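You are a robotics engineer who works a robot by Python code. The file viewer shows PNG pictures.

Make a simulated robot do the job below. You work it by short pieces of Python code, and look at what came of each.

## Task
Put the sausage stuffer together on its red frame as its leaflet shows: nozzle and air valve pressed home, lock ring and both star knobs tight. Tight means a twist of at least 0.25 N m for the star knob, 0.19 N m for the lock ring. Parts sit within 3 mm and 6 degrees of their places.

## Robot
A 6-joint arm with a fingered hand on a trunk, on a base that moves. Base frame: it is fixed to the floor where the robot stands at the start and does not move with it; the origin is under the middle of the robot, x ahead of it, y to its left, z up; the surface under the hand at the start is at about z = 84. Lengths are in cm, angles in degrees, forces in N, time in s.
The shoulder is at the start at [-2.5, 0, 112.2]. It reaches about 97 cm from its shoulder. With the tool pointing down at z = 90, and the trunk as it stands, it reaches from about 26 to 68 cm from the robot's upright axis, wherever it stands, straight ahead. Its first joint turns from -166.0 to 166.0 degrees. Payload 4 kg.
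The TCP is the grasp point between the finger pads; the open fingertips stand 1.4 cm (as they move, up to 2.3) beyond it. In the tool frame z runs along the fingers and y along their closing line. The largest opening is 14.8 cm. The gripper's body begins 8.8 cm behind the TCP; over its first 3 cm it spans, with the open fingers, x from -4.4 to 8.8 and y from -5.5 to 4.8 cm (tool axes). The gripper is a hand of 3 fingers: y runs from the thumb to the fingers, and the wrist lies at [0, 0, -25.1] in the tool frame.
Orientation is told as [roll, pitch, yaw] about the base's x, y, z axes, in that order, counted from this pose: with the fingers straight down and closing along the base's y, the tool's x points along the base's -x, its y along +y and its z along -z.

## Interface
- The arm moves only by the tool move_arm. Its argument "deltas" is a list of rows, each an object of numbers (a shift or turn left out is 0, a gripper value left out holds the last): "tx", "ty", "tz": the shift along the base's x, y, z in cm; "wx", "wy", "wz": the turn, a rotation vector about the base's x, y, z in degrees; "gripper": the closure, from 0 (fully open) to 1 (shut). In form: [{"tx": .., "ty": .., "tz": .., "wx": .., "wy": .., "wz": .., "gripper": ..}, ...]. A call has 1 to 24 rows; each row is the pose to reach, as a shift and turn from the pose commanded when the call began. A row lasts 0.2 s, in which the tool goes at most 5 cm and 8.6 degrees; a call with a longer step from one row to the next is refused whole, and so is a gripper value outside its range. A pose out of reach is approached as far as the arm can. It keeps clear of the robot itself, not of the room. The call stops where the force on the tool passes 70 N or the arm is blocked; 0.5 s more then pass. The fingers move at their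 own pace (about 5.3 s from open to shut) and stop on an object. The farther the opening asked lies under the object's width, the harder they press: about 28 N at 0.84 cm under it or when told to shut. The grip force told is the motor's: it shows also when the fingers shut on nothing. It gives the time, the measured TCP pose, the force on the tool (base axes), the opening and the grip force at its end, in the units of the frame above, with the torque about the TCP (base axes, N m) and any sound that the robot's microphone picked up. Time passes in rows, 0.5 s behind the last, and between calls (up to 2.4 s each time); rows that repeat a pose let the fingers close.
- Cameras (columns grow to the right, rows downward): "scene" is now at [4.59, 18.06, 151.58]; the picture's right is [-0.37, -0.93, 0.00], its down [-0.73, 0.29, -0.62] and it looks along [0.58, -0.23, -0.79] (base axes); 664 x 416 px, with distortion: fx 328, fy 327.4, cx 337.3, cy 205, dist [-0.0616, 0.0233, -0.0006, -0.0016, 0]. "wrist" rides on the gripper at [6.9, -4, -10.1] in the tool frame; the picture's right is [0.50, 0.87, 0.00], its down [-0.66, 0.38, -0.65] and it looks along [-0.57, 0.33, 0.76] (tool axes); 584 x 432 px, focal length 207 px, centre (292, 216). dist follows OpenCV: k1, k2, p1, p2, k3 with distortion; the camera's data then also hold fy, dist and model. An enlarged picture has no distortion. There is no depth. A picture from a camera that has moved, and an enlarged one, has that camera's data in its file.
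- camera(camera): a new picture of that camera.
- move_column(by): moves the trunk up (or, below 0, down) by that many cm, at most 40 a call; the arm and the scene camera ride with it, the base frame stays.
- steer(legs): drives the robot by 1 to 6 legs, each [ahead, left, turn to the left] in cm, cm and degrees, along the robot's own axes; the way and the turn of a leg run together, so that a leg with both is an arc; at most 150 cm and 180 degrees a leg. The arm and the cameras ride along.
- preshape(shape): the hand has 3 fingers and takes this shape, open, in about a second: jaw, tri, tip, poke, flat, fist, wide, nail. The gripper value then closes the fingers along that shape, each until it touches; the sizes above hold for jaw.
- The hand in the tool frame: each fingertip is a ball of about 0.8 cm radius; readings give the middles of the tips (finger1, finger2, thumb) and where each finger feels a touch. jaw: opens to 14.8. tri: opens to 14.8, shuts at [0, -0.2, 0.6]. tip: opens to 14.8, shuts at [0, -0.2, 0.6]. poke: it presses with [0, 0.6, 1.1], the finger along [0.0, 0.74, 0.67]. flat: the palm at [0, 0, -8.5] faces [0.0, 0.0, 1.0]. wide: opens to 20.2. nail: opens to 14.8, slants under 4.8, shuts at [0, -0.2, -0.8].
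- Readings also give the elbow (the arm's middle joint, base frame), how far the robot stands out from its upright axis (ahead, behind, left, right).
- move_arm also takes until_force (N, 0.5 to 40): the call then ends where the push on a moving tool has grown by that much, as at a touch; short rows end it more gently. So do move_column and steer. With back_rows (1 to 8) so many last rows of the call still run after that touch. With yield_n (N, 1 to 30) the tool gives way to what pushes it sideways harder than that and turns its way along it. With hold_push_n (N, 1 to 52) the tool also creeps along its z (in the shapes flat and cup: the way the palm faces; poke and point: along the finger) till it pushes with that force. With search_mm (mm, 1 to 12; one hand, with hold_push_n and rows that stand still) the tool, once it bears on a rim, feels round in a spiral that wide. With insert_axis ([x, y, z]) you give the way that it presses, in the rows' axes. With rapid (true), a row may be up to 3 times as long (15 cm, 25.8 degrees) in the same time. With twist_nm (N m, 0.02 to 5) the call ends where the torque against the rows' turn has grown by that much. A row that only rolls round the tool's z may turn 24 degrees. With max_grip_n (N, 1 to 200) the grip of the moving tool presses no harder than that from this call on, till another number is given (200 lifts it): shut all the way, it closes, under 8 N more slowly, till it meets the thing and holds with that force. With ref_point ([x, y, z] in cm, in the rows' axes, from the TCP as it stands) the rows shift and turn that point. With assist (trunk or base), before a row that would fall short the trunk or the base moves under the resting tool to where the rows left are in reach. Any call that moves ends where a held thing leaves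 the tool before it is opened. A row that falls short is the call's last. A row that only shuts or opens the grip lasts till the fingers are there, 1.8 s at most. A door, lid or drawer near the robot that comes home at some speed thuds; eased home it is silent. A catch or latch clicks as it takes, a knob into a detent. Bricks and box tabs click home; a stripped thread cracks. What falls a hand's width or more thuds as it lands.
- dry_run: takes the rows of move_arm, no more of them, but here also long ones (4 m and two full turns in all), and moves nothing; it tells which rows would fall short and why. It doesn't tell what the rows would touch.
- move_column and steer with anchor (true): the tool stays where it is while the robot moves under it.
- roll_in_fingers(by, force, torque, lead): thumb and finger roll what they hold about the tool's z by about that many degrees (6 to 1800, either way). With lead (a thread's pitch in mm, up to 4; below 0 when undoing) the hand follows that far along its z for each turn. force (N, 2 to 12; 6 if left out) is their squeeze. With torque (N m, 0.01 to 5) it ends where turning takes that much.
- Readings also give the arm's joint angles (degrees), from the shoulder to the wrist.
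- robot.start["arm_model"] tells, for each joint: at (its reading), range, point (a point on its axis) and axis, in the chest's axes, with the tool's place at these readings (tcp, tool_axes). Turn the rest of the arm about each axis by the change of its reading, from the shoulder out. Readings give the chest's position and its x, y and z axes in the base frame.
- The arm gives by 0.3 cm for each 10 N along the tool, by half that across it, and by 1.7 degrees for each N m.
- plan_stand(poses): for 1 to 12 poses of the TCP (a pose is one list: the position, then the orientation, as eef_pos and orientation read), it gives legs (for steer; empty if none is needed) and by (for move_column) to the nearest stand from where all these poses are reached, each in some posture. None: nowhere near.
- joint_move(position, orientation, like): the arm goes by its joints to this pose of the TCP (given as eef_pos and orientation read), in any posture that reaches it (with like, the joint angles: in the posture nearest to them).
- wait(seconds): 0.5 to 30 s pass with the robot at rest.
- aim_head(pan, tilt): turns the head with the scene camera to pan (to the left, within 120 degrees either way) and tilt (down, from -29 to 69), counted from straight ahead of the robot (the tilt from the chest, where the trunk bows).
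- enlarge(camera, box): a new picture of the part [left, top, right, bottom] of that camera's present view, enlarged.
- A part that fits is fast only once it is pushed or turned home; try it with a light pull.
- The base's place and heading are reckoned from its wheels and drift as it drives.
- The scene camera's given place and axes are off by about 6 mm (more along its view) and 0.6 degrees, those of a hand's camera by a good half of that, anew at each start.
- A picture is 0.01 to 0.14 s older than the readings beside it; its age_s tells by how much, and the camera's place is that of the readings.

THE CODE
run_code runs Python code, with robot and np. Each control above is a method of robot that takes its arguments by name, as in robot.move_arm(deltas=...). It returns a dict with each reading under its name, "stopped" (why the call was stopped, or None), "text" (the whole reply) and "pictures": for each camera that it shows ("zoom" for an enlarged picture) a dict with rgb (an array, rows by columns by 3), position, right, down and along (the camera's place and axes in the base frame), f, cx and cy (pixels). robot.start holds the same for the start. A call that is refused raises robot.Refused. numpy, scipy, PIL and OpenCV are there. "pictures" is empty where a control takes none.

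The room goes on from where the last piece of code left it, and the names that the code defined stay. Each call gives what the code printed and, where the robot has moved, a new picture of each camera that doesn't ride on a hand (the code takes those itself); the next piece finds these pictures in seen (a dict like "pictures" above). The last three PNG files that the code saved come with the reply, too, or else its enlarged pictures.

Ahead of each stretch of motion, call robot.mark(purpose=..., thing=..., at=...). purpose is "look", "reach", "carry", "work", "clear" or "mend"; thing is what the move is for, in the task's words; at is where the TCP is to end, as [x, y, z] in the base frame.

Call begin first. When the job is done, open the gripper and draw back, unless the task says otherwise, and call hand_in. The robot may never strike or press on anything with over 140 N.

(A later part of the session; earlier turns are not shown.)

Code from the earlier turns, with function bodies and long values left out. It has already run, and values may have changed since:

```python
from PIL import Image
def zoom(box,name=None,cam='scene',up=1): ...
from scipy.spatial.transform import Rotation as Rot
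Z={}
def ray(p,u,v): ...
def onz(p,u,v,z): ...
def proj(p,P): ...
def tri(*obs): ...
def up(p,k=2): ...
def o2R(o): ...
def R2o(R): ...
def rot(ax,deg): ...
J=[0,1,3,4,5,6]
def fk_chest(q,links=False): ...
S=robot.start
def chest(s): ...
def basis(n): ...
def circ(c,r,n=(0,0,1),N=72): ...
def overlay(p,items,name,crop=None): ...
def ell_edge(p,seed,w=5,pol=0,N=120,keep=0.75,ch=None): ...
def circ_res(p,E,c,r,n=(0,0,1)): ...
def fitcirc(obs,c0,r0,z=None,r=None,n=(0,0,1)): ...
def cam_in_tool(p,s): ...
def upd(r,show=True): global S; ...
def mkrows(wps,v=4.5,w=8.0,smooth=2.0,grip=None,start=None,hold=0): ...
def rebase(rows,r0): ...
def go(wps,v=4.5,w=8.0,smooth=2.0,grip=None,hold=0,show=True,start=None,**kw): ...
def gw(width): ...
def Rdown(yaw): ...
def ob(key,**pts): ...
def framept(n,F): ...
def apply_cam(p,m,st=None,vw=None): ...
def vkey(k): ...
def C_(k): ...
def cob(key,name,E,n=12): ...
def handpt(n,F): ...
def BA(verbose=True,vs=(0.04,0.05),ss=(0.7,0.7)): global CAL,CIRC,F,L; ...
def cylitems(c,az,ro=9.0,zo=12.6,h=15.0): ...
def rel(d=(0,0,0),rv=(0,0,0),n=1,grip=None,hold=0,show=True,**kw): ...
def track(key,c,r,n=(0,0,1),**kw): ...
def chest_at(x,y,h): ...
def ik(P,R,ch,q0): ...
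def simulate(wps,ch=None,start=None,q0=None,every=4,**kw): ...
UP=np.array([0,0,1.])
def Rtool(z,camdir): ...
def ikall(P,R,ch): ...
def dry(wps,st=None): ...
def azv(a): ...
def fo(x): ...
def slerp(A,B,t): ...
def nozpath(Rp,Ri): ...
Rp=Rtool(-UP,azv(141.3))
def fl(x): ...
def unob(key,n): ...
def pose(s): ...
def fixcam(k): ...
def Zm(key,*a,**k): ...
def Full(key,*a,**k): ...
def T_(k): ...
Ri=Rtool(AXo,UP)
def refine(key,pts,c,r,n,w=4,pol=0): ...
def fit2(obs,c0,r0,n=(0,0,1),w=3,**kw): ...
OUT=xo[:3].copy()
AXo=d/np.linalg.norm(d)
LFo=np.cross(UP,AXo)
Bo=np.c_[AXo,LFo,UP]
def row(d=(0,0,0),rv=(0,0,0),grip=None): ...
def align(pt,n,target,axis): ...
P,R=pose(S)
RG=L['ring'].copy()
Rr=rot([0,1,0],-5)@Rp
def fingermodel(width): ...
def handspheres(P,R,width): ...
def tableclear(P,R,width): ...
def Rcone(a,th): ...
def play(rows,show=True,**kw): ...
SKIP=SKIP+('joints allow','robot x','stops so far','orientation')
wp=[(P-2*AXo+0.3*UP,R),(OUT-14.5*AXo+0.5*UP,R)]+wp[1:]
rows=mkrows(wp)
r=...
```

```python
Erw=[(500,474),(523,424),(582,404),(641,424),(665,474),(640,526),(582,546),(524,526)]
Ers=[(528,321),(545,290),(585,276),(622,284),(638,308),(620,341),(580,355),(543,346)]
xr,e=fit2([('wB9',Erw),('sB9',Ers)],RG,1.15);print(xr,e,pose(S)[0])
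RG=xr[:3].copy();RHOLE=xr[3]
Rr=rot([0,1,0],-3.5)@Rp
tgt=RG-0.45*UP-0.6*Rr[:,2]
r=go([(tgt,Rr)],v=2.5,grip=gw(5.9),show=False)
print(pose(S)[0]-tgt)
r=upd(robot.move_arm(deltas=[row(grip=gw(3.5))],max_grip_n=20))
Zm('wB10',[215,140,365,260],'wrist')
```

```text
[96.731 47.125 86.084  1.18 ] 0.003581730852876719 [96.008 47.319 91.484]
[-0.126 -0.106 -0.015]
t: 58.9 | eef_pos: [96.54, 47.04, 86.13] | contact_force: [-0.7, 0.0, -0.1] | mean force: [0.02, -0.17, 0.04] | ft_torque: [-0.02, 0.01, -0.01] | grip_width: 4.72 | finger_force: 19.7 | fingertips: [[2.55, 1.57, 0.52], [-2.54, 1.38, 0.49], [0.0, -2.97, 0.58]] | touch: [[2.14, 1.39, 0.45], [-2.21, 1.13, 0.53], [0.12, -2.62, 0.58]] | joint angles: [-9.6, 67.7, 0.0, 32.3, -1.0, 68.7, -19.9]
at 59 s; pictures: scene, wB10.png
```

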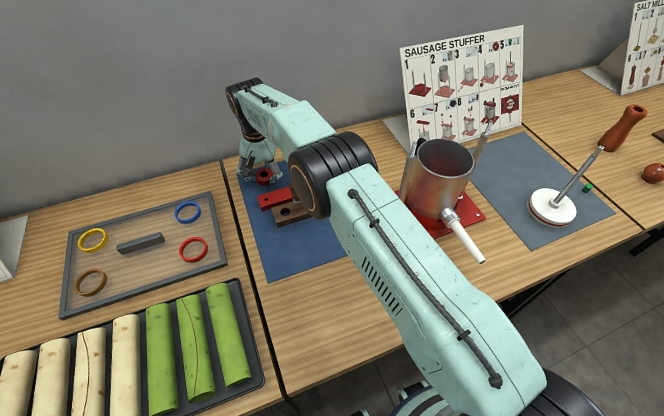

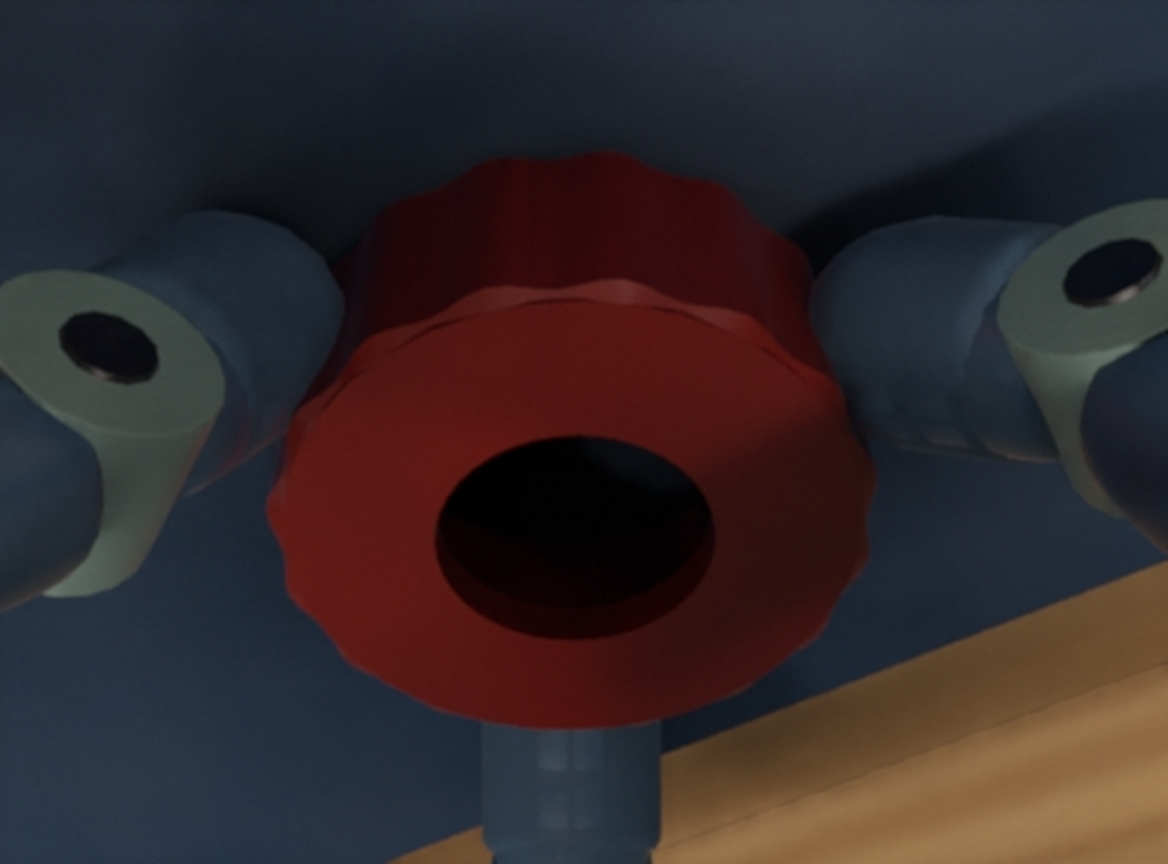

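```python
S_rg=S;P,R=pose(S)
Eh=ell_edge(Z['wB10'],[(435,541),(476,466),(577,435),(675,464),(715,535),(675,608),(575,639),(476,611)],pol=1,w=4,ch=(1,0,0),keep=.95)
nr_t=R.T@(-UP)
for rr in (1.15,1.18): print(fitcirc([(T_('wB10'),Eh)],[0,0,0],rr,r=rr,n=nr_t))
cr_t=fitcirc([(T_('wB10'),Eh)],[0,0,0],1.165,r=1.165,n=nr_t)[0][:3];print(nr_t,cr_t)
def autofit(keys,c,r,n,arcs=None,w=6,**kw):
    x=np.r_[c,r]
    for ww in (w,3):
        obs=[]
        for k in keys:
            E=proj(C_(k),circ(x[:3],x[3],n,48))
            if arcs and k in arcs: E=E[arcs[k](E)]
            obs.append((C_(k),refine(k,E,x[:3],x[3],n,ww)))
        x,e=fitcirc(obs,x[:3],x[3],n=n,**kw)
    return x,e
overlay(C_('wB8'),[circ(OUT-11.02*AXo,.837,AXo),circ(OUT-.3*AXo,1.656,AXo)],'a.png',crop=(400,50,800,800))
def Rfor(n_t,axis,ref_t,ref_w):
    "tool orientation that lays the tool vector n_t along axis, with ref_t toward ref_w"
    return Rot.align_vectors([axis,ref_w],[n_t,ref_t],weights=[1e4,1])[0].as_matrix()
Rth=Rfor(nr_t,AXo,[0,-1,0],UP)
pre=OUT-14.8*AXo-Rth@cr_t
wp=[(P+[-0.5,0,6],R),([90,47.5,101],R),([66,46,102],slerp(Rp,Ri,.12)),([51,30,99],slerp(Rp,Ri,.36)),(pre+4*UP+1.5*LFo,slerp(slerp(Rp,Ri,.36),Rth,.62)),(pre,Rth)]
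simulate(wp,every=4);dry(wp+[(OUT-2.4*AXo,Rth)]);print(tableclear(pre,Rth,4.8),tableclear(OUT-2.4*AXo,Rth,6))
wp2=[(P+[-0.5,0,6],R),([90,47.5,101],slerp(R,Rth,.08)),([66,46,102],slerp(R,Rth,.3)),([51,28,99],slerp(R,Rth,.5)),(pre+4*UP,slerp(R,Rth,.8)),(pre,Rth)]
simulate(wp2,every=4)
```

```text
(array([ 0.123, -0.057, -0.464,  1.15 ]), 0.005461962305373769)
(array([-0.06 ,  0.044, -0.221,  1.18 ]), 0.0056027801781295405)
[ 0.016 -0.063  0.998] [ 0.031 -0.007 -0.343]
0 [96.4 47.  87.3] [-10.  66.  34.  -1.  69. -20.] 0.0 wrist [ 95.  47. 112.] elbow [ 61.  46. 119.]
4 [ 88.7  47.4 100.4] [-10.  39.  65.  -0.  64. -19.] 0.0 wrist [ 87.  47. 125.] elbow [ 54.  46. 135.]
8 [ 71.3  46.3 101.8] [ -5.  12. 111.  13.  44. -24.] 0.0 wrist [ 69.  42. 126.] elbow [ 40.  44. 146.]
12 [ 57.6  37.  100.3] [ 27.   1. 138.  50.  44. -68.] 0.0 wrist [ 50.  28. 122.] elbow [ 33.  42. 149.]
16 [49.6 28.6 98.3] [ 60.  17. 138.  58.  64. -84.] 0.0 wrist [ 36.  15. 115.] elbow [ 34.  31. 146.]
20 [46.6 25.4 96.7] [ 72.  33. 134.  59.  77. -74.] 0.0 wrist [ 29.  11. 107.] elbow [ 32.  22. 140.]
24 [43.6 22.3 95.1] [ 82.  47. 131.  62.  86. -59.] 0.0 wrist [ 22.  11. 100.] elbow [ 27.  15. 134.]
28 [42.1 20.4 93.2] [ 88.  57. 133.  70.  90. -45.] 0.0 wrist [18. 15. 95.] elbow [ 22.  12. 129.]
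32 [42.  19.6 90.9] [ 91.  65. 140.  84.  93. -31.] 0.0 wrist [17. 22. 92.] elbow [ 20.  10. 125.]
34 [41.9 19.4 90.4] [ 91.  66. 142.  88.  94. -28.] 0.0 wrist [17. 23. 92.] elbow [ 19.  10. 124.]
rows 35 worst 0.0 max dq 14.8
would fall short: row 6, 7 (row 6: joint 3 at its end (1 is at the shoulder); short by 2.1 cm and 152.0 degrees; another posture of the arm reaches the last pose; with assist the robot looks for a place from which the rows are in reach)
fingertips at the last pose, as now bent (base frame): [[53.8, 14.7, 88.8], [54.6, 19.8, 89.0], [54.5, 17.2, 93.4]]
2.64 2.25
0 [96.5 47.  87.3] [-10.  66.  34.  -1.  69. -20.] 0.0 wrist [ 95.  47. 112.] elbow [ 61.  46. 119.]
4 [ 89.   47.4 100.3] [-14.  39.  66. -12.  63. -20.] 0.0 wrist [ 87.  51. 125.] elbow [ 54.  48. 135.]
8 [ 72.   46.4 101.7] [-24.  14. 113. -42.  47.  -5.] 0.0 wrist [ 67.  56. 124.] elbow [ 41.  48. 146.]
12 [ 58.7  37.3 100.5] [-23.   1. 147. -81.  43.  17.] 0.51 wrist [ 49.  51. 119.] elbow [ 33.  46. 149.]
16 [49.2 26.3 98.1] [  -1.    7.  147. -108.   41.    9.] 13.52 wrist [ 35.  42. 111.] elbow [ 37.  44. 148.]
20 [43.3 20.7 95.1] [  24.   65.  147. -164.  115.   35.] 17.38 wrist [ 23.  33. 102.] elbow [ 55.  26. 120.]
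24 [41.9 19.4 91.3] [  19.   65.  147. -164.  115.   14.] 22.38 wrist [18. 25. 94.] elbow [ 57.  29. 120.]
26 [41.9 19.4 90.4] [  17.   65.  147. -164.  115.    8.] 23.99 wrist [17. 23. 92.] elbow [ 57.  30. 120.]
rows 27 worst 23.99 max dq 78.5
at 59 s; pictures: scene, a.png
```

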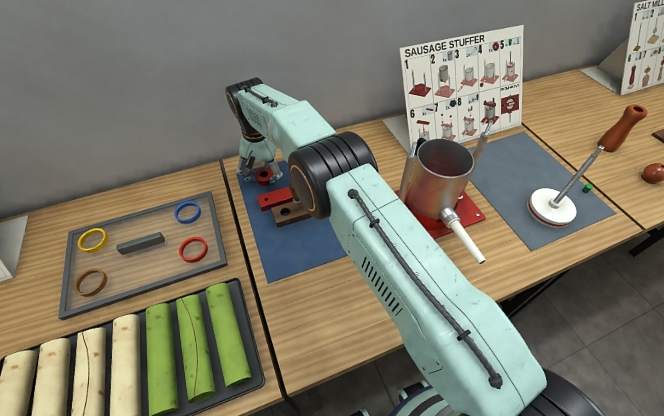

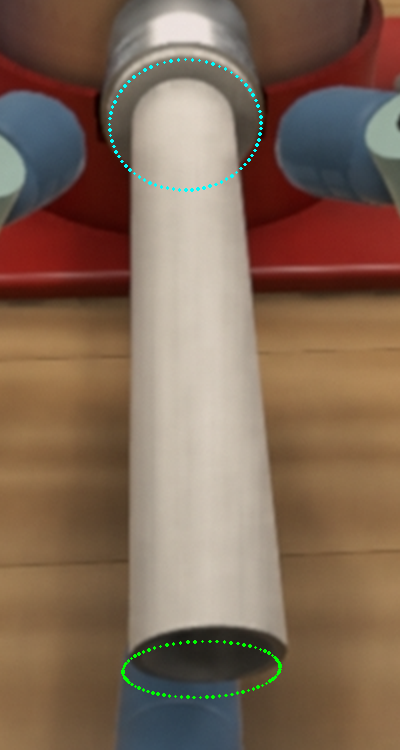

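```python
robot.mark(purpose='carry',thing='lock ring',at=(OUT-2.6*AXo).tolist())
rows=mkrows(wp)
r=play(rows[:14],False)
rest=rebase(rows[14:],rows[13])
t=robot.dry_run(deltas=rest)['text'];print(t)
if not r['stopped'] and t.startswith('every'): r=play(rest)
Full('wB11');Zm('sB11',[435,195,535,315]);Zm('wB11a',[225,100,355,260],'wrist')
```

```text
every row is in reach
fingertips at the last pose, as now bent (base frame): [[41.9, 16.7, 88.9], [42.7, 21.9, 88.9], [42.6, 19.4, 93.4]]
t: 66.7 | eef_pos: [41.8, 19.35, 90.49] | contact_force: [0.3, 0.2, -0.7] | ft_torque: [-0.04, 0.0, -0.03] | grip_width: 4.7 | finger_force: 20.3 | fingertips: [[2.76, 1.6, 0.46], [-2.47, 1.45, 0.56], [0.0, -2.97, 0.58]] | touch: [[2.15, 1.46, 0.51], [-2.0, 1.09, 0.54], [0.11, -2.56, 0.62]] | joint angles: [91.0, 65.7, 0.0, 142.2, 87.5, 93.4, -28.2]
at 67 s; pictures: scene, wB11.png, sB11.png, wB11a.png
```

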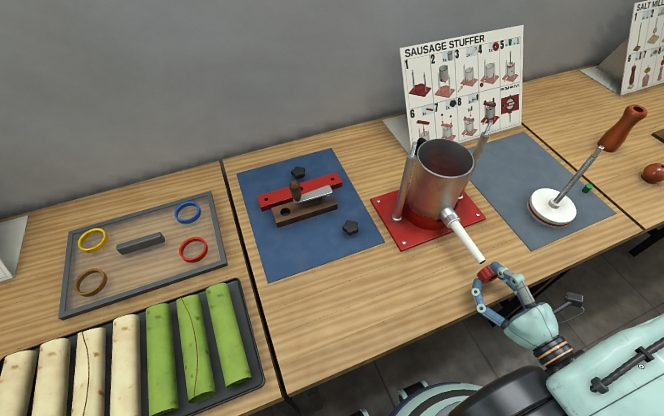

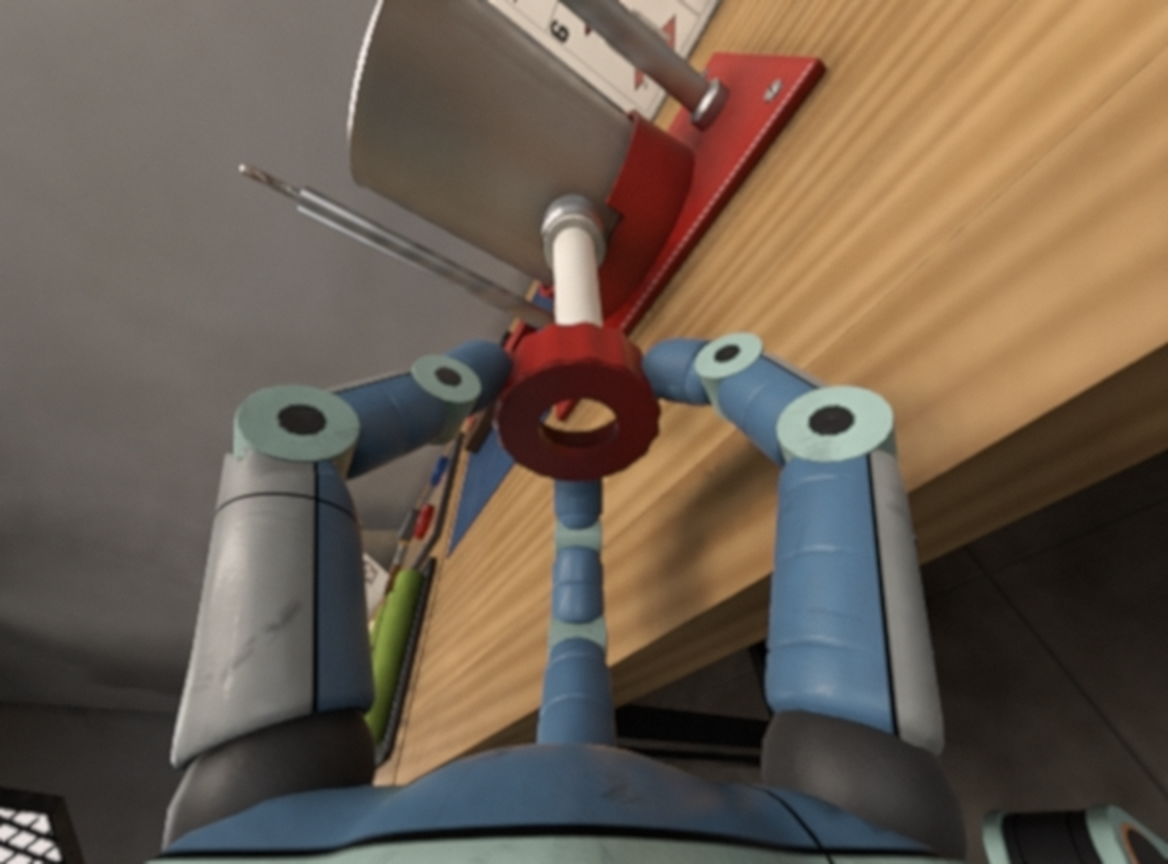

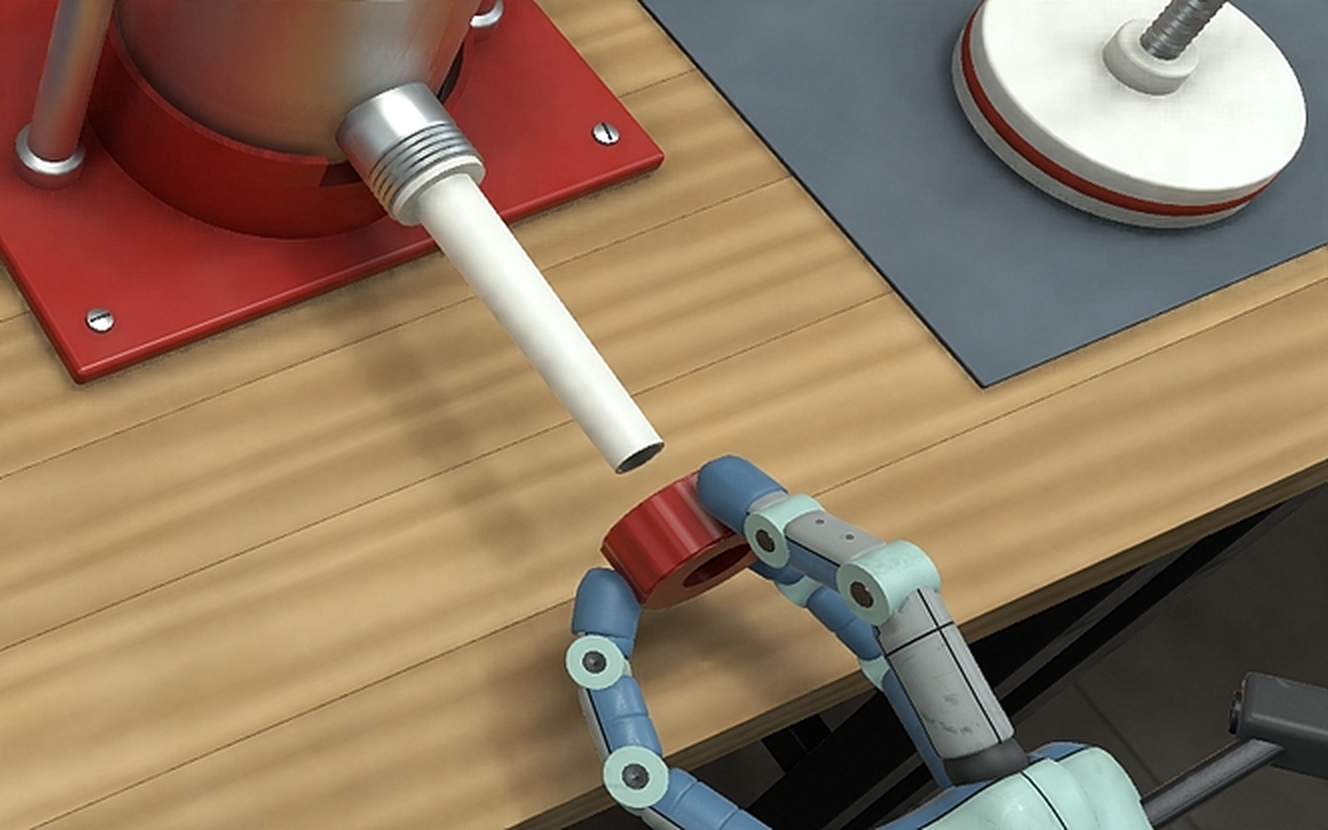

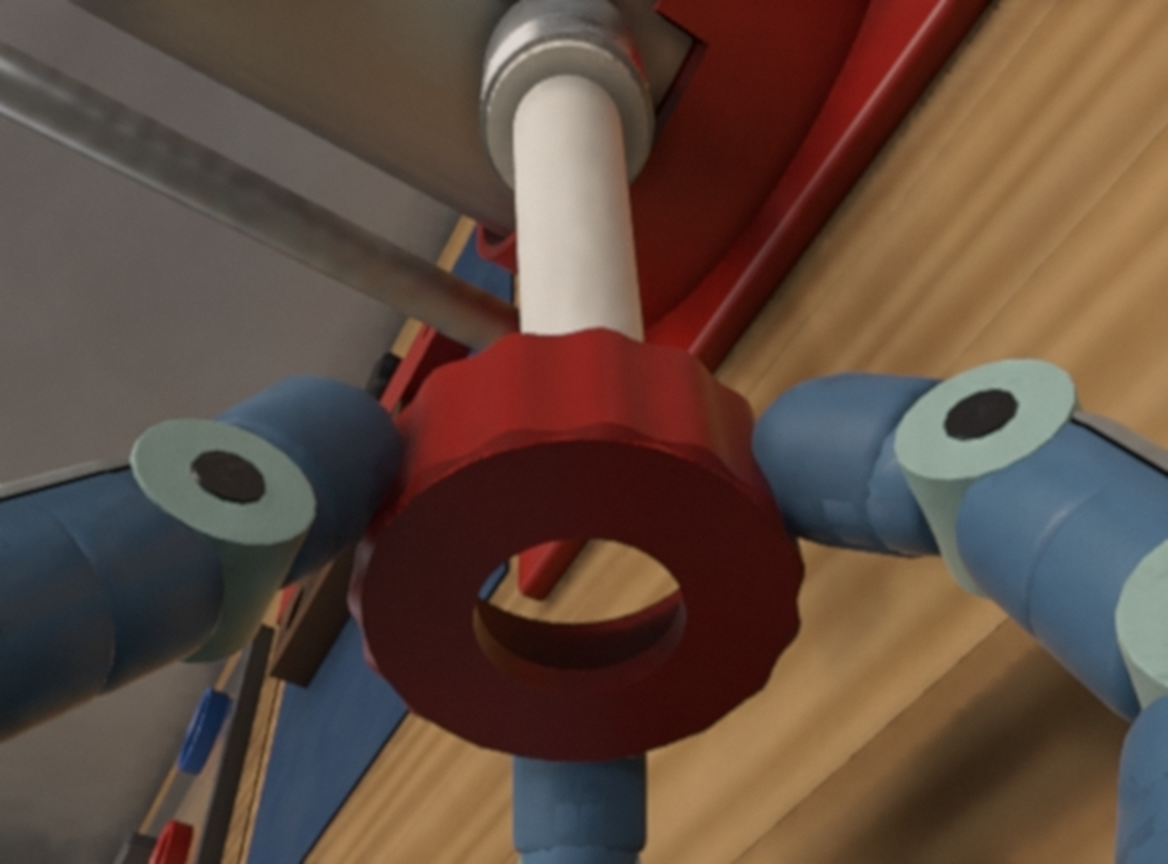

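```python
ob('wB11',sFR=(772,90),tL=(241,167));ob('sB11',sFL=(100,320),sFR=(606,133),m_gFL=(984,387))
BA(False,vs=(0.07,0.06))
P,R=pose(S);nr=R@nr_t
xh,e=fit2([('wB11a',[(473,615),(500,565),(580,538),(655,560),(687,612),(660,662),(582,686),(503,665)]),('sB11',[(683,583),(697,565),(722,550),(743,545),(735,569),(710,584),(692,588)])],P,1.16,nr);print('hole',xh,e,R.T@(xh[:3]-P))
xf,e=fit2([('wB11a',[(487,125),(505,78),(568,49),(628,76),(648,125),(635,172),(503,175)]),('sB11',[(405,215),(420,193),(445,176),(470,167),(484,171),(478,187),(413,224)])],OUT-.3*AXo,1.65,AXo);print('flange',xf,e,Bo.T@(xf[:3]-OUT))
Et=np.array([(617,471),(626,459),(643,448),(658,443),(664,445),(655,457),(638,468),(623,473)],float)
xt,e=fitcirc([(C_('sB11'),Et)],OUT-11*AXo,.84,z=xf[2],n=AXo);print('tip',xt,e,Bo.T@(xt[:3]-OUT))
print('tip by ray',Bo.T@(onz(C_('sB11'),640.3,458,xf[2])-OUT))
print('centre line in wrist',proj(C_('wB11a'),[xf[:3]+(xt[:3]-xf[:3])*a for a in (0,.5,.8,.9,1)]))
print('ring rel',Bo.T@(xh[:3]-OUT),Bo.T@nr)
xt8,e=fit2([('wB8',[(529,705),(560,683),(608,676),(660,682),(688,700),(660,724),(608,732),(555,724)]),('sB8',[(692,608),(705,593),(725,579),(742,574),(749,577),(738,591),(717,605),(699,611)])],OUT-11*AXo,.84,AXo);print('tip earlier',Bo.T@(xt8[:3]-OUT),xt8[3])
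```

```text
rms 0.99 [('sA1_hand', 'Ht2p', [3.5, -0.6]), ('w00', 'Ht3p', [4.4, -0.3]), ('wA3', 'hL', [1.1, 4.2]), ('wB11', 'tL', [0.8, 5.8]), ('w_valve', 'valve', [-1.0, 5.9])]
{'x': 65.17, 'y': 15.32, 'yaw': -8.93, 'zm': 84.15, 'a': 6.8, 'b': 10.81, 'zs': 85.1, 'd': 9.2, 'zt': 110.04, 'zh': 106.47, 'r2': 6.64, 'z2': -4.73, 'w2': 0.91, 'r3': 7.81, 'z3': -1.52, 'w3': 0.84}
hole [41.591 19.403 90.611  1.177] 0.04677789155155465 [ 0.034 -0.09  -0.292]
flange [55.768 16.794 90.356  1.612] 0.024170683744596633 [-0.367 -0.109 -0.051]
tip [45.399 18.508 90.356  0.833] 0.006755369833187808 [-10.876  -0.231  -0.051]
tip by ray [-10.871  -0.228  -0.051]
centre line in wrist [[567.332 133.277]
 [578.069 245.119]
 [586.889 336.998]
 [590.397 373.551]
 [594.263 413.821]]
ring rel [-14.781  -0.014   0.204] [ 1.     0.006 -0.001]
tip earlier [-10.997  -0.058   0.221] 0.8527902635571291
at 67 s; pictures: none, as the robot has not moved
```

```python
cor=-0.2*LFo-0.13*UP
rows=[row(cor*min(1,s/1.5)+AXo*s) for s in [0.8,1.8,2.8,3.8,4.8,5.8,6.8,7.8,8.8]]
r=upd(robot.move_arm(deltas=rows,until_force=4))
print(Bo.T@(pose(S)[0]-OUT))
Zm('wB12a',[215,125,365,320],'wrist');Zm('sB12',[430,195,510,275])
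```

```text
t: 70.7 | eef_pos: [50.64, 17.68, 90.37] | contact_force: [0.0, -0.5, -0.5] | ft_torque: [0.01, -0.03, -0.01] | grip_width: 4.74 | finger_force: 19.5 | fingertips: [[2.71, 1.55, 0.51], [-2.47, 1.45, 0.56], [0.0, -2.97, 0.58]] | touch: [[2.18, 1.33, 0.46], [-2.07, 1.07, 0.45], [0.08, -2.66, 0.61]] | joint angles: [70.0, 62.5, 0.0, 140.8, 107.1, 101.8, -22.2]
[-5.529 -0.079 -0.032]
at 71 s; pictures: scene, wB12a.png, sB12.png
```

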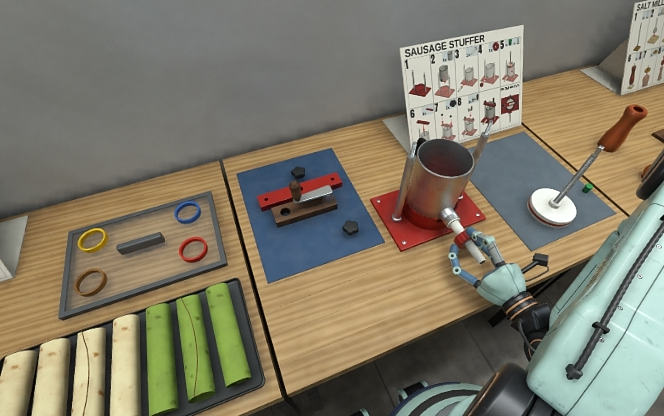

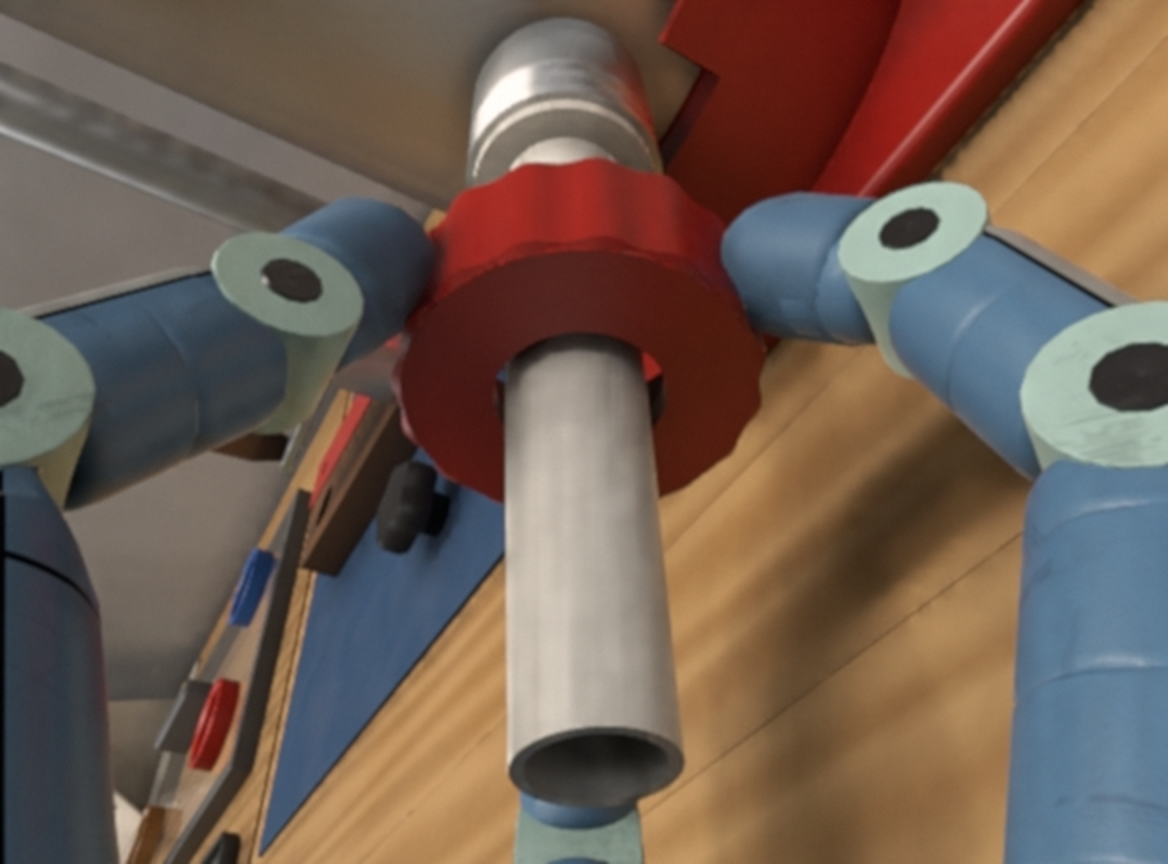

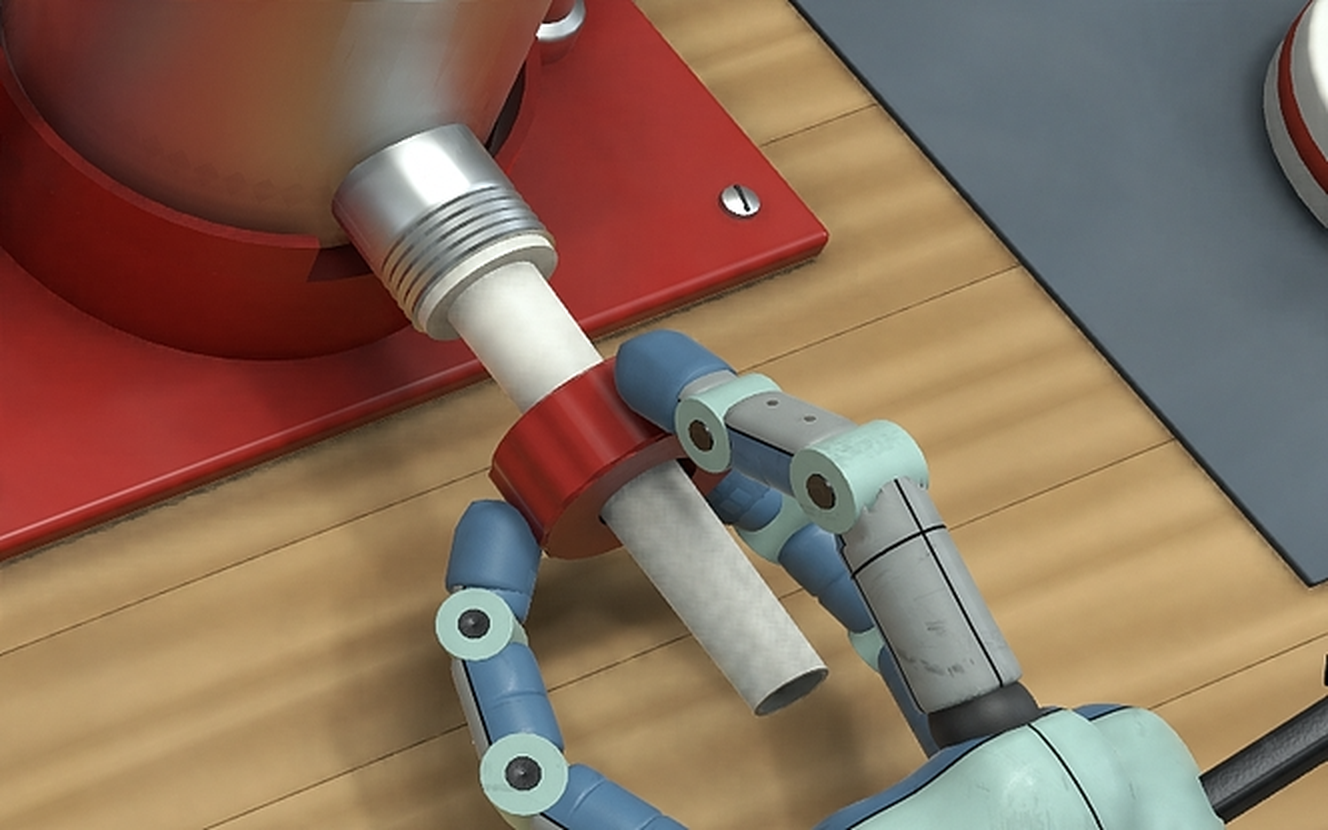

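```python
cor=-0.04*LFo+0.05*UP
rows=[row(cor+AXo*s) for s in [1.0,2.0,2.6,2.9,3.1,3.3,3.5,3.7,3.9,4.1,4.3,4.5]]
r=upd(robot.move_arm(deltas=rows,until_force=3.5))
print(Bo.T@(pose(S)[0]-OUT))
Zm('wB13a',[190,150,390,400],'wrist');Zm('sB13',[425,195,505,275])
```

```text
t: 73.6 | eef_pos: [54.1, 17.1, 90.52] | contact_force: [-2.7, 0.3, -0.7] | ft_torque: [-0.02, -0.05, 0.03] | grip_width: 4.74 | finger_force: 20.1 | fingertips: [[2.71, 1.55, 0.51], [-2.47, 1.45, 0.56], [0.0, -2.97, 0.58]] | touch: [[2.13, 1.39, 0.51], [-2.21, 1.06, 0.49], [0.06, -2.62, 0.62]] | joint angles: [63.0, 60.8, 0.0, 139.1, 114.5, 103.2, -18.1] | stopped in row 10: the force on the tool changed by as much as was asked; the commanded pose now lies on the row's line, as far along as the tool got
[-2.024 -0.117  0.096]
at 74 s; pictures: scene, wB13a.png, sB13.png
```

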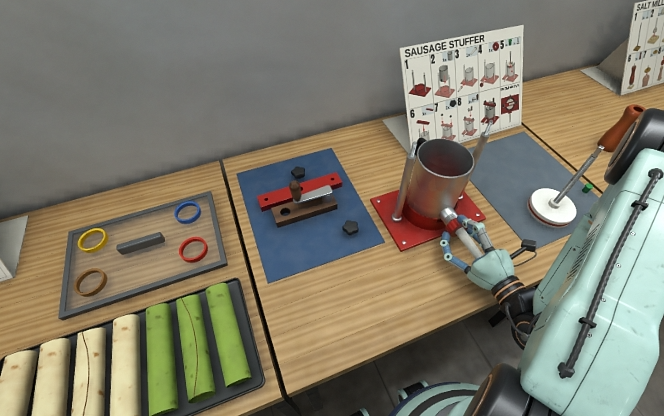

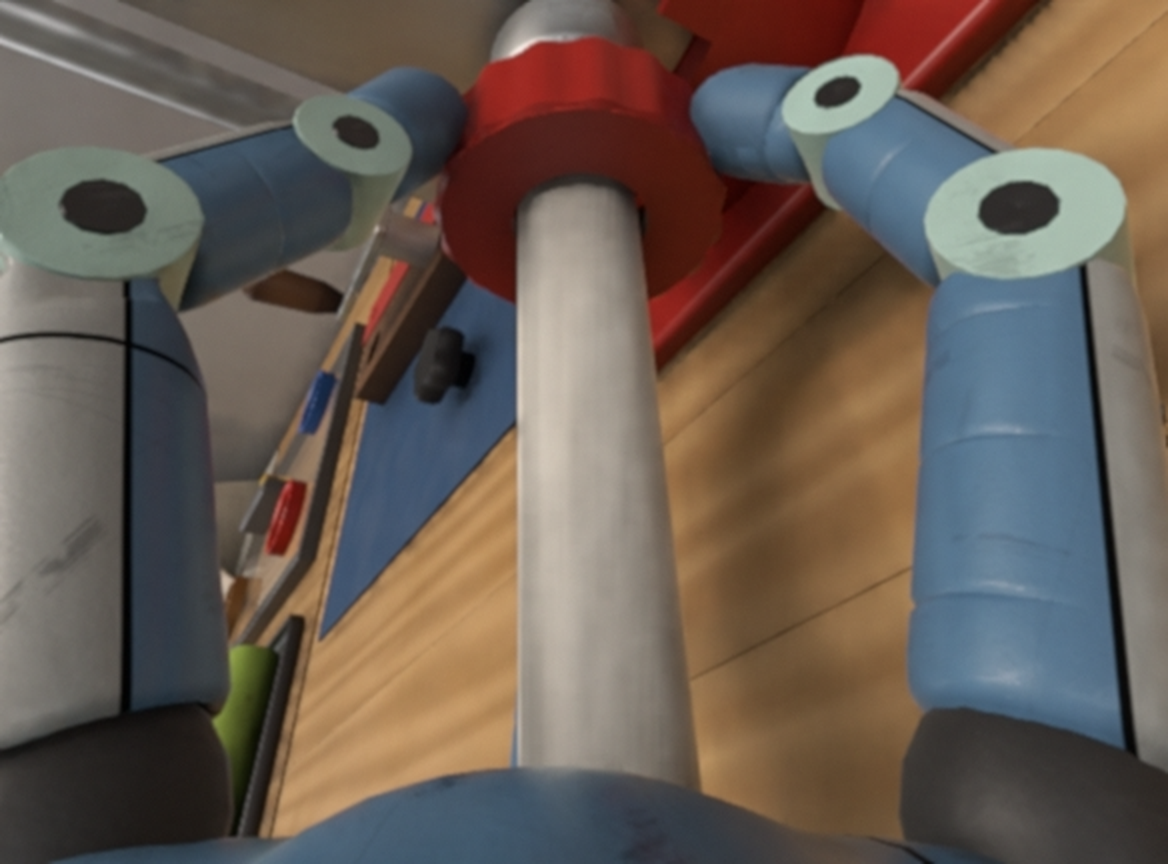

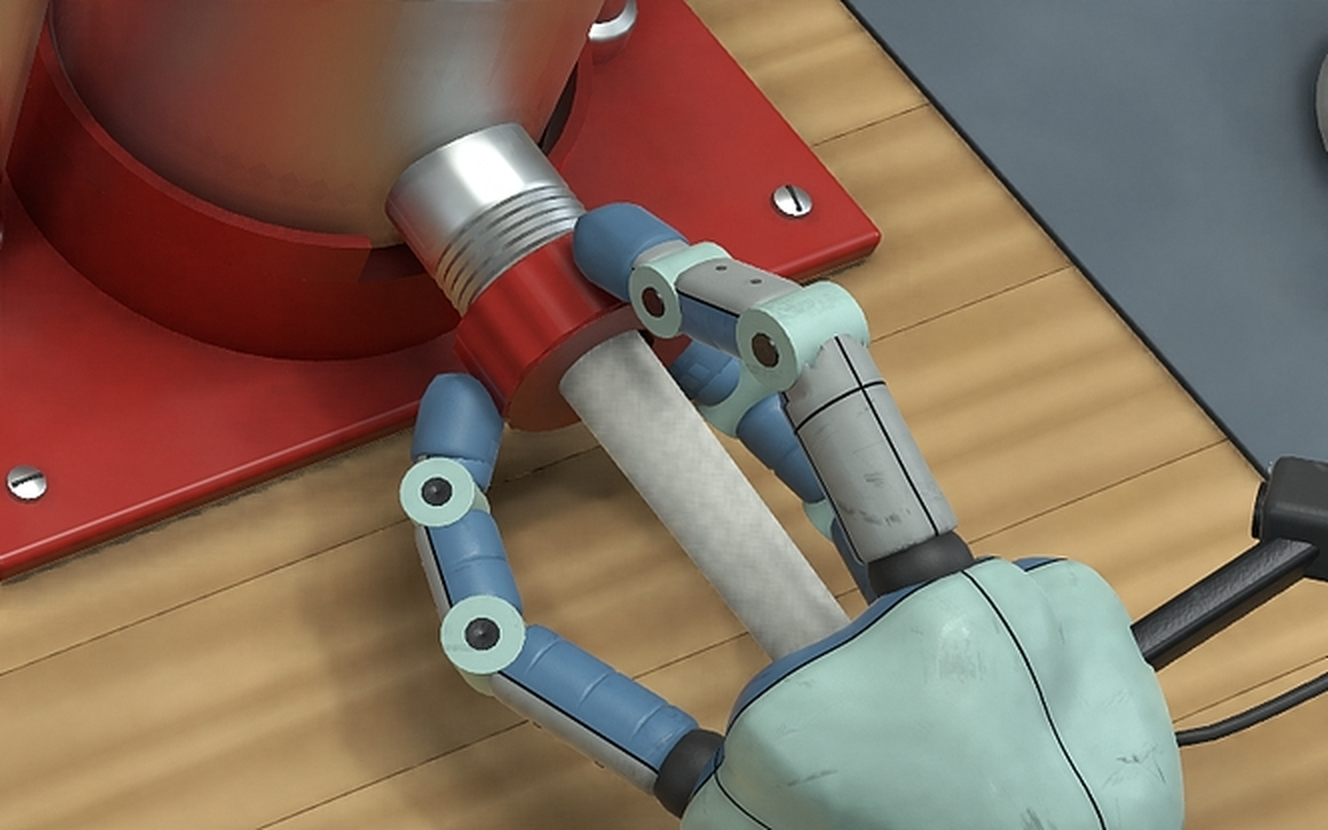

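```python
P,R=pose(S);nr=R@nr_t;cf=P+R@np.array([0.03,-0.02,-0.33])
print(Bo.T@(cf-OUT))
Zm('sB13b',[432,200,484,244],save=False)
overlay(C_('sB13b'),[circ(cf+0.1*nr,2.5,nr,90),circ(cf+2.2*nr,2.5,nr,90),circ(OUT,1.82,AXo),circ(OUT+1.3*AXo,1.82,AXo)],'a.png',crop=(250,80,1050,760))
overlay(C_('sB3a'),[circ(OUT,1.82,AXo),circ(OUT+1.3*AXo,1.82,AXo)],'b.png',crop=(250,60,850,560))
```

```text
[-2.351 -0.155  0.135]
at 74 s; pictures: a.png, b.png
```

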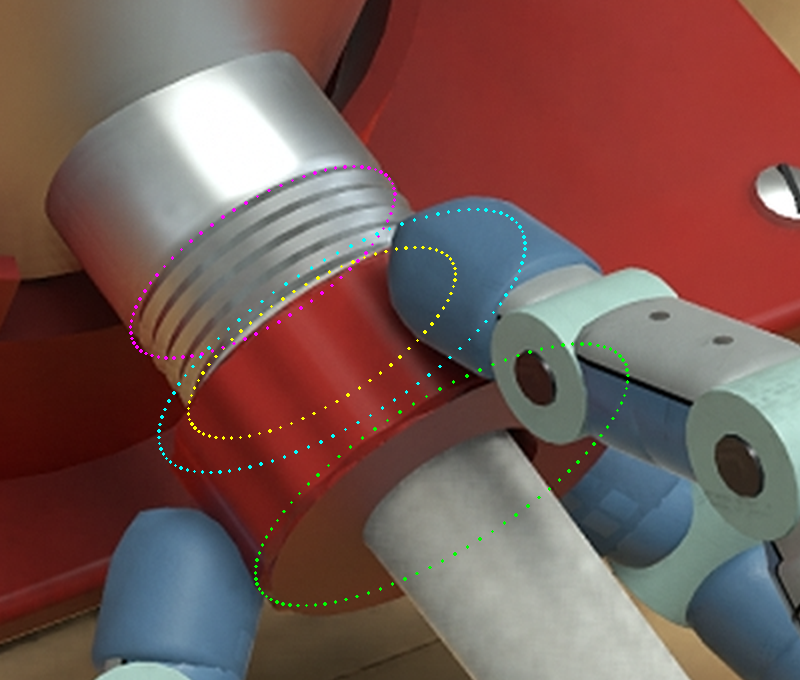

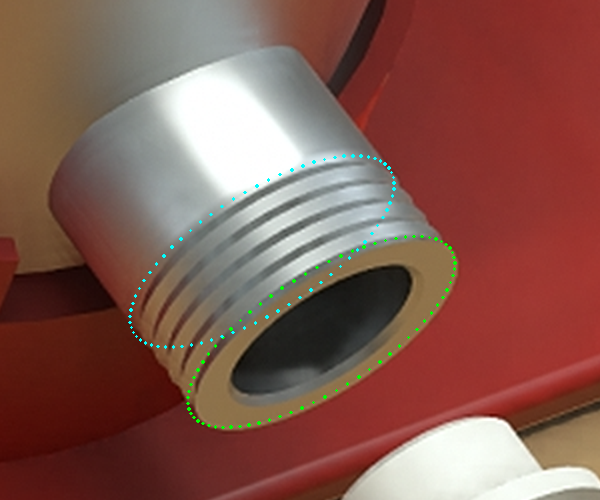

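```python
AXn=azv(-9.6);LFn=np.cross(UP,AXn);Bn=np.c_[AXn,LFn,UP]
O2=OUT+Bo@[0,-0.10,0.05]   # axis point at the outlet's face, as the TCP readings have it
def srel(): return (Bn.T@(pose(S)[0]-O2)).round(2)
robot.mark(purpose='work',thing='lock ring',at=(O2-2.2*AXn).tolist())
Rc=Rfor([0,0,1],AXn,[0,-1,0],UP)
P,R=pose(S)
rows=[row(grip=gw(5.5))]+mkrows([(O2-4.4*AXn,Rc)],v=1.5,smooth=1)
rows.append(dict(rows[-1],gripper=gw(2.75)))
r=upd(robot.move_arm(deltas=rows));print(srel())
Zm('sB14',[425,195,505,275],save=False)
rows=[row(AXn*s) for s in np.arange(0.25,2.8,0.25)]
r=upd(robot.move_arm(deltas=rows,until_force=4));print(srel())
Zm('sB15',[425,195,505,275],save=False);Zm('wB15a',[190,150,390,400],'wrist')
Image.fromarray(np.hstack([Z[k]['rgb'][100:750,330:1000] for k in ('sB14','sB15')])).save('a.png')
```

```text
t: 76.7 | eef_pos: [51.73, 17.45, 90.33] | contact_force: [-1.6, 0.3, 0.1] | ft_torque: [0.02, 0.0, 0.0] | grip_width: 2.58 | finger_force: 2.2 | fingertips: [[1.44, 0.75, 0.44], [-1.35, 0.79, 0.42], [-0.03, -1.8, 0.42]] | touch: [[0.86, 0.56, 0.44], [-0.88, 0.44, 0.37], [-0.14, -1.24, 0.46]] | joint angles: [66.9, 65.0, 0.0, 139.1, 109.6, 106.7, -22.9]
[-4.41  0.01 -0.16]
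t: 77.6 | eef_pos: [52.41, 17.4, 90.22] | contact_force: [0.2, 0.1, 0.0] | ft_torque: [-0.01, -0.04, 0.02] | grip_width: 2.62 | finger_force: 0.1 | fingertips: [[1.69, 1.09, 0.63], [-1.79, 1.08, 0.5], [-0.04, -2.06, 0.53]] | joint angles: [65.6, 64.7, 0.0, 138.8, 111.0, 107.0, -22.1] | stopped in row 3: the held thing left the tool; the commanded pose is now the measured one
[-3.74  0.03 -0.22]
at 78 s; pictures: scene, wB15a.png, a.png
```

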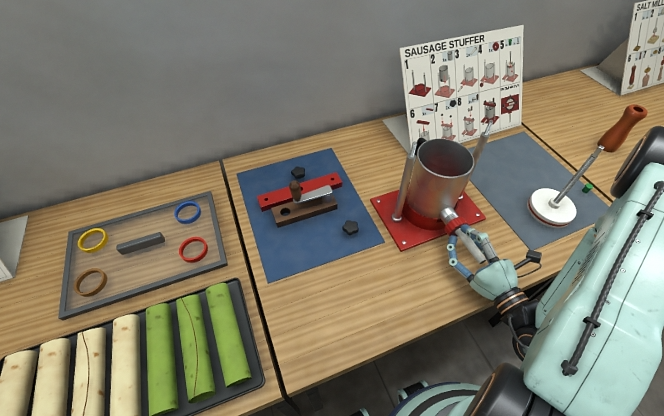

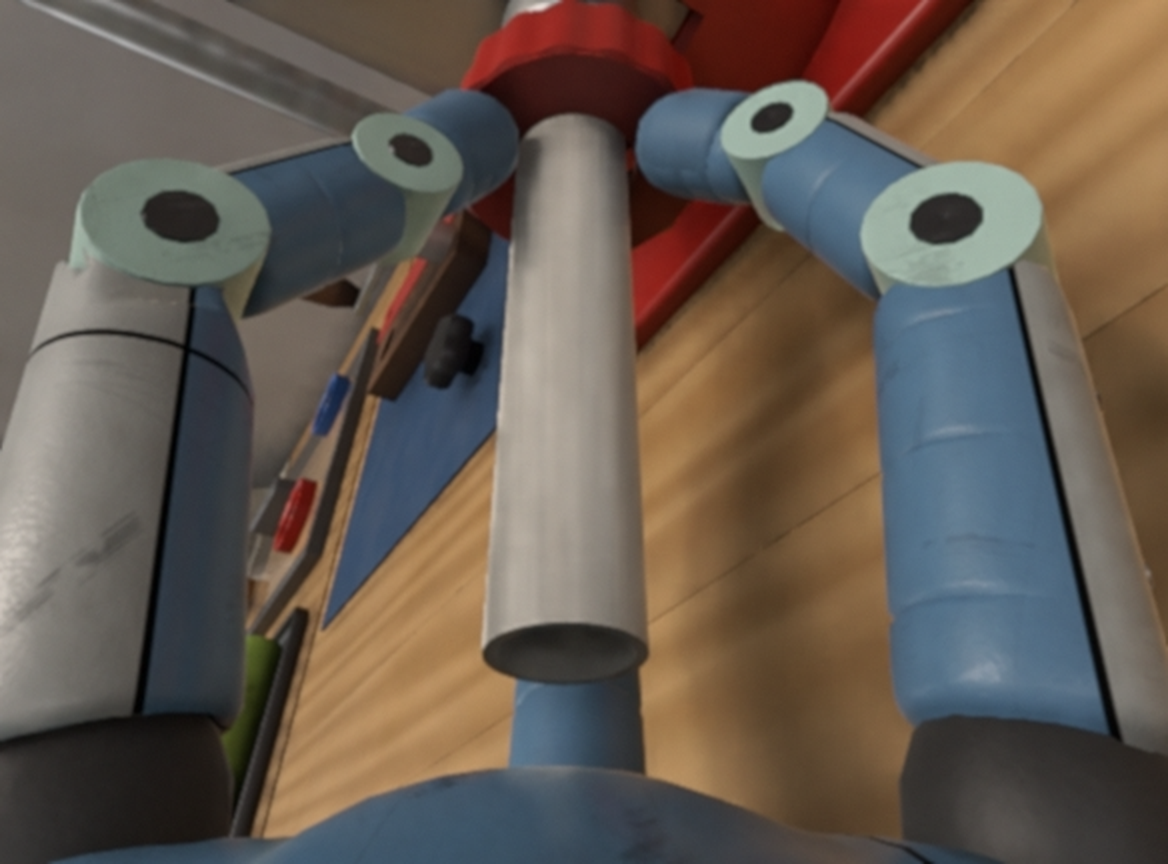

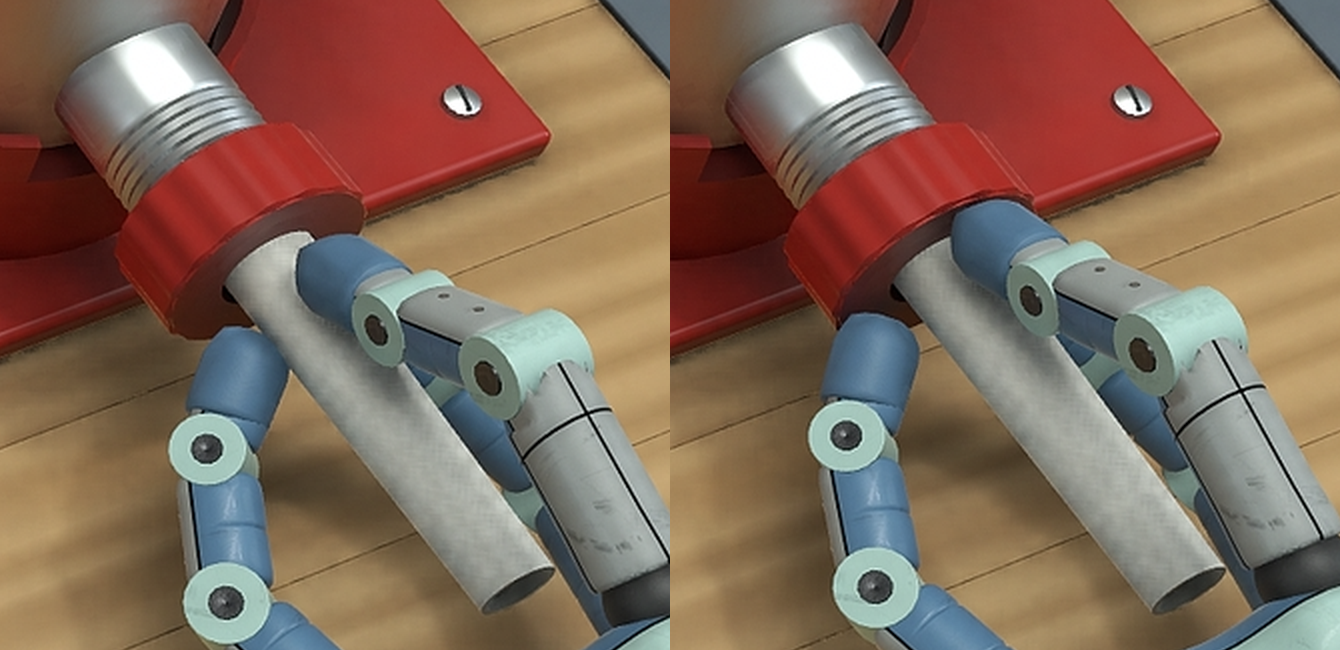

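```python
rows=[row(AXn*s+0.15*UP) for s in np.arange(0.2,2.3,0.2)]
r=upd(robot.move_arm(deltas=rows,until_force=4));print(srel())
def look_ring(k,w=False):
    z=Zm(k,[425,195,505,275],save=False);Image.fromarray(z['rgb'][100:780,330:1050]).save('a.png')
    if w: Zm('w'+k[1:],[190,150,390,400],'wrist')
look_ring('sB16',True)
```

```text
t: 79.5 | eef_pos: [53.43, 17.18, 90.41] | contact_force: [-0.9, 0.3, -0.2] | ft_torque: [0.03, 0.0, 0.02] | grip_width: 2.69 | finger_force: 0.1 | fingertips: [[1.69, 1.09, 0.63], [-1.79, 1.08, 0.5], [0.05, -2.21, 0.62]] | joint angles: [63.8, 63.9, 0.0, 138.5, 113.0, 107.3, -20.8] | stopped in row 7: the force on the tool changed by as much as was asked; the commanded pose now lies on the row's line, as far along as the tool got
[-2.75 -0.01 -0.01]
at 79 s; pictures: scene, a.png, wB16.png
```

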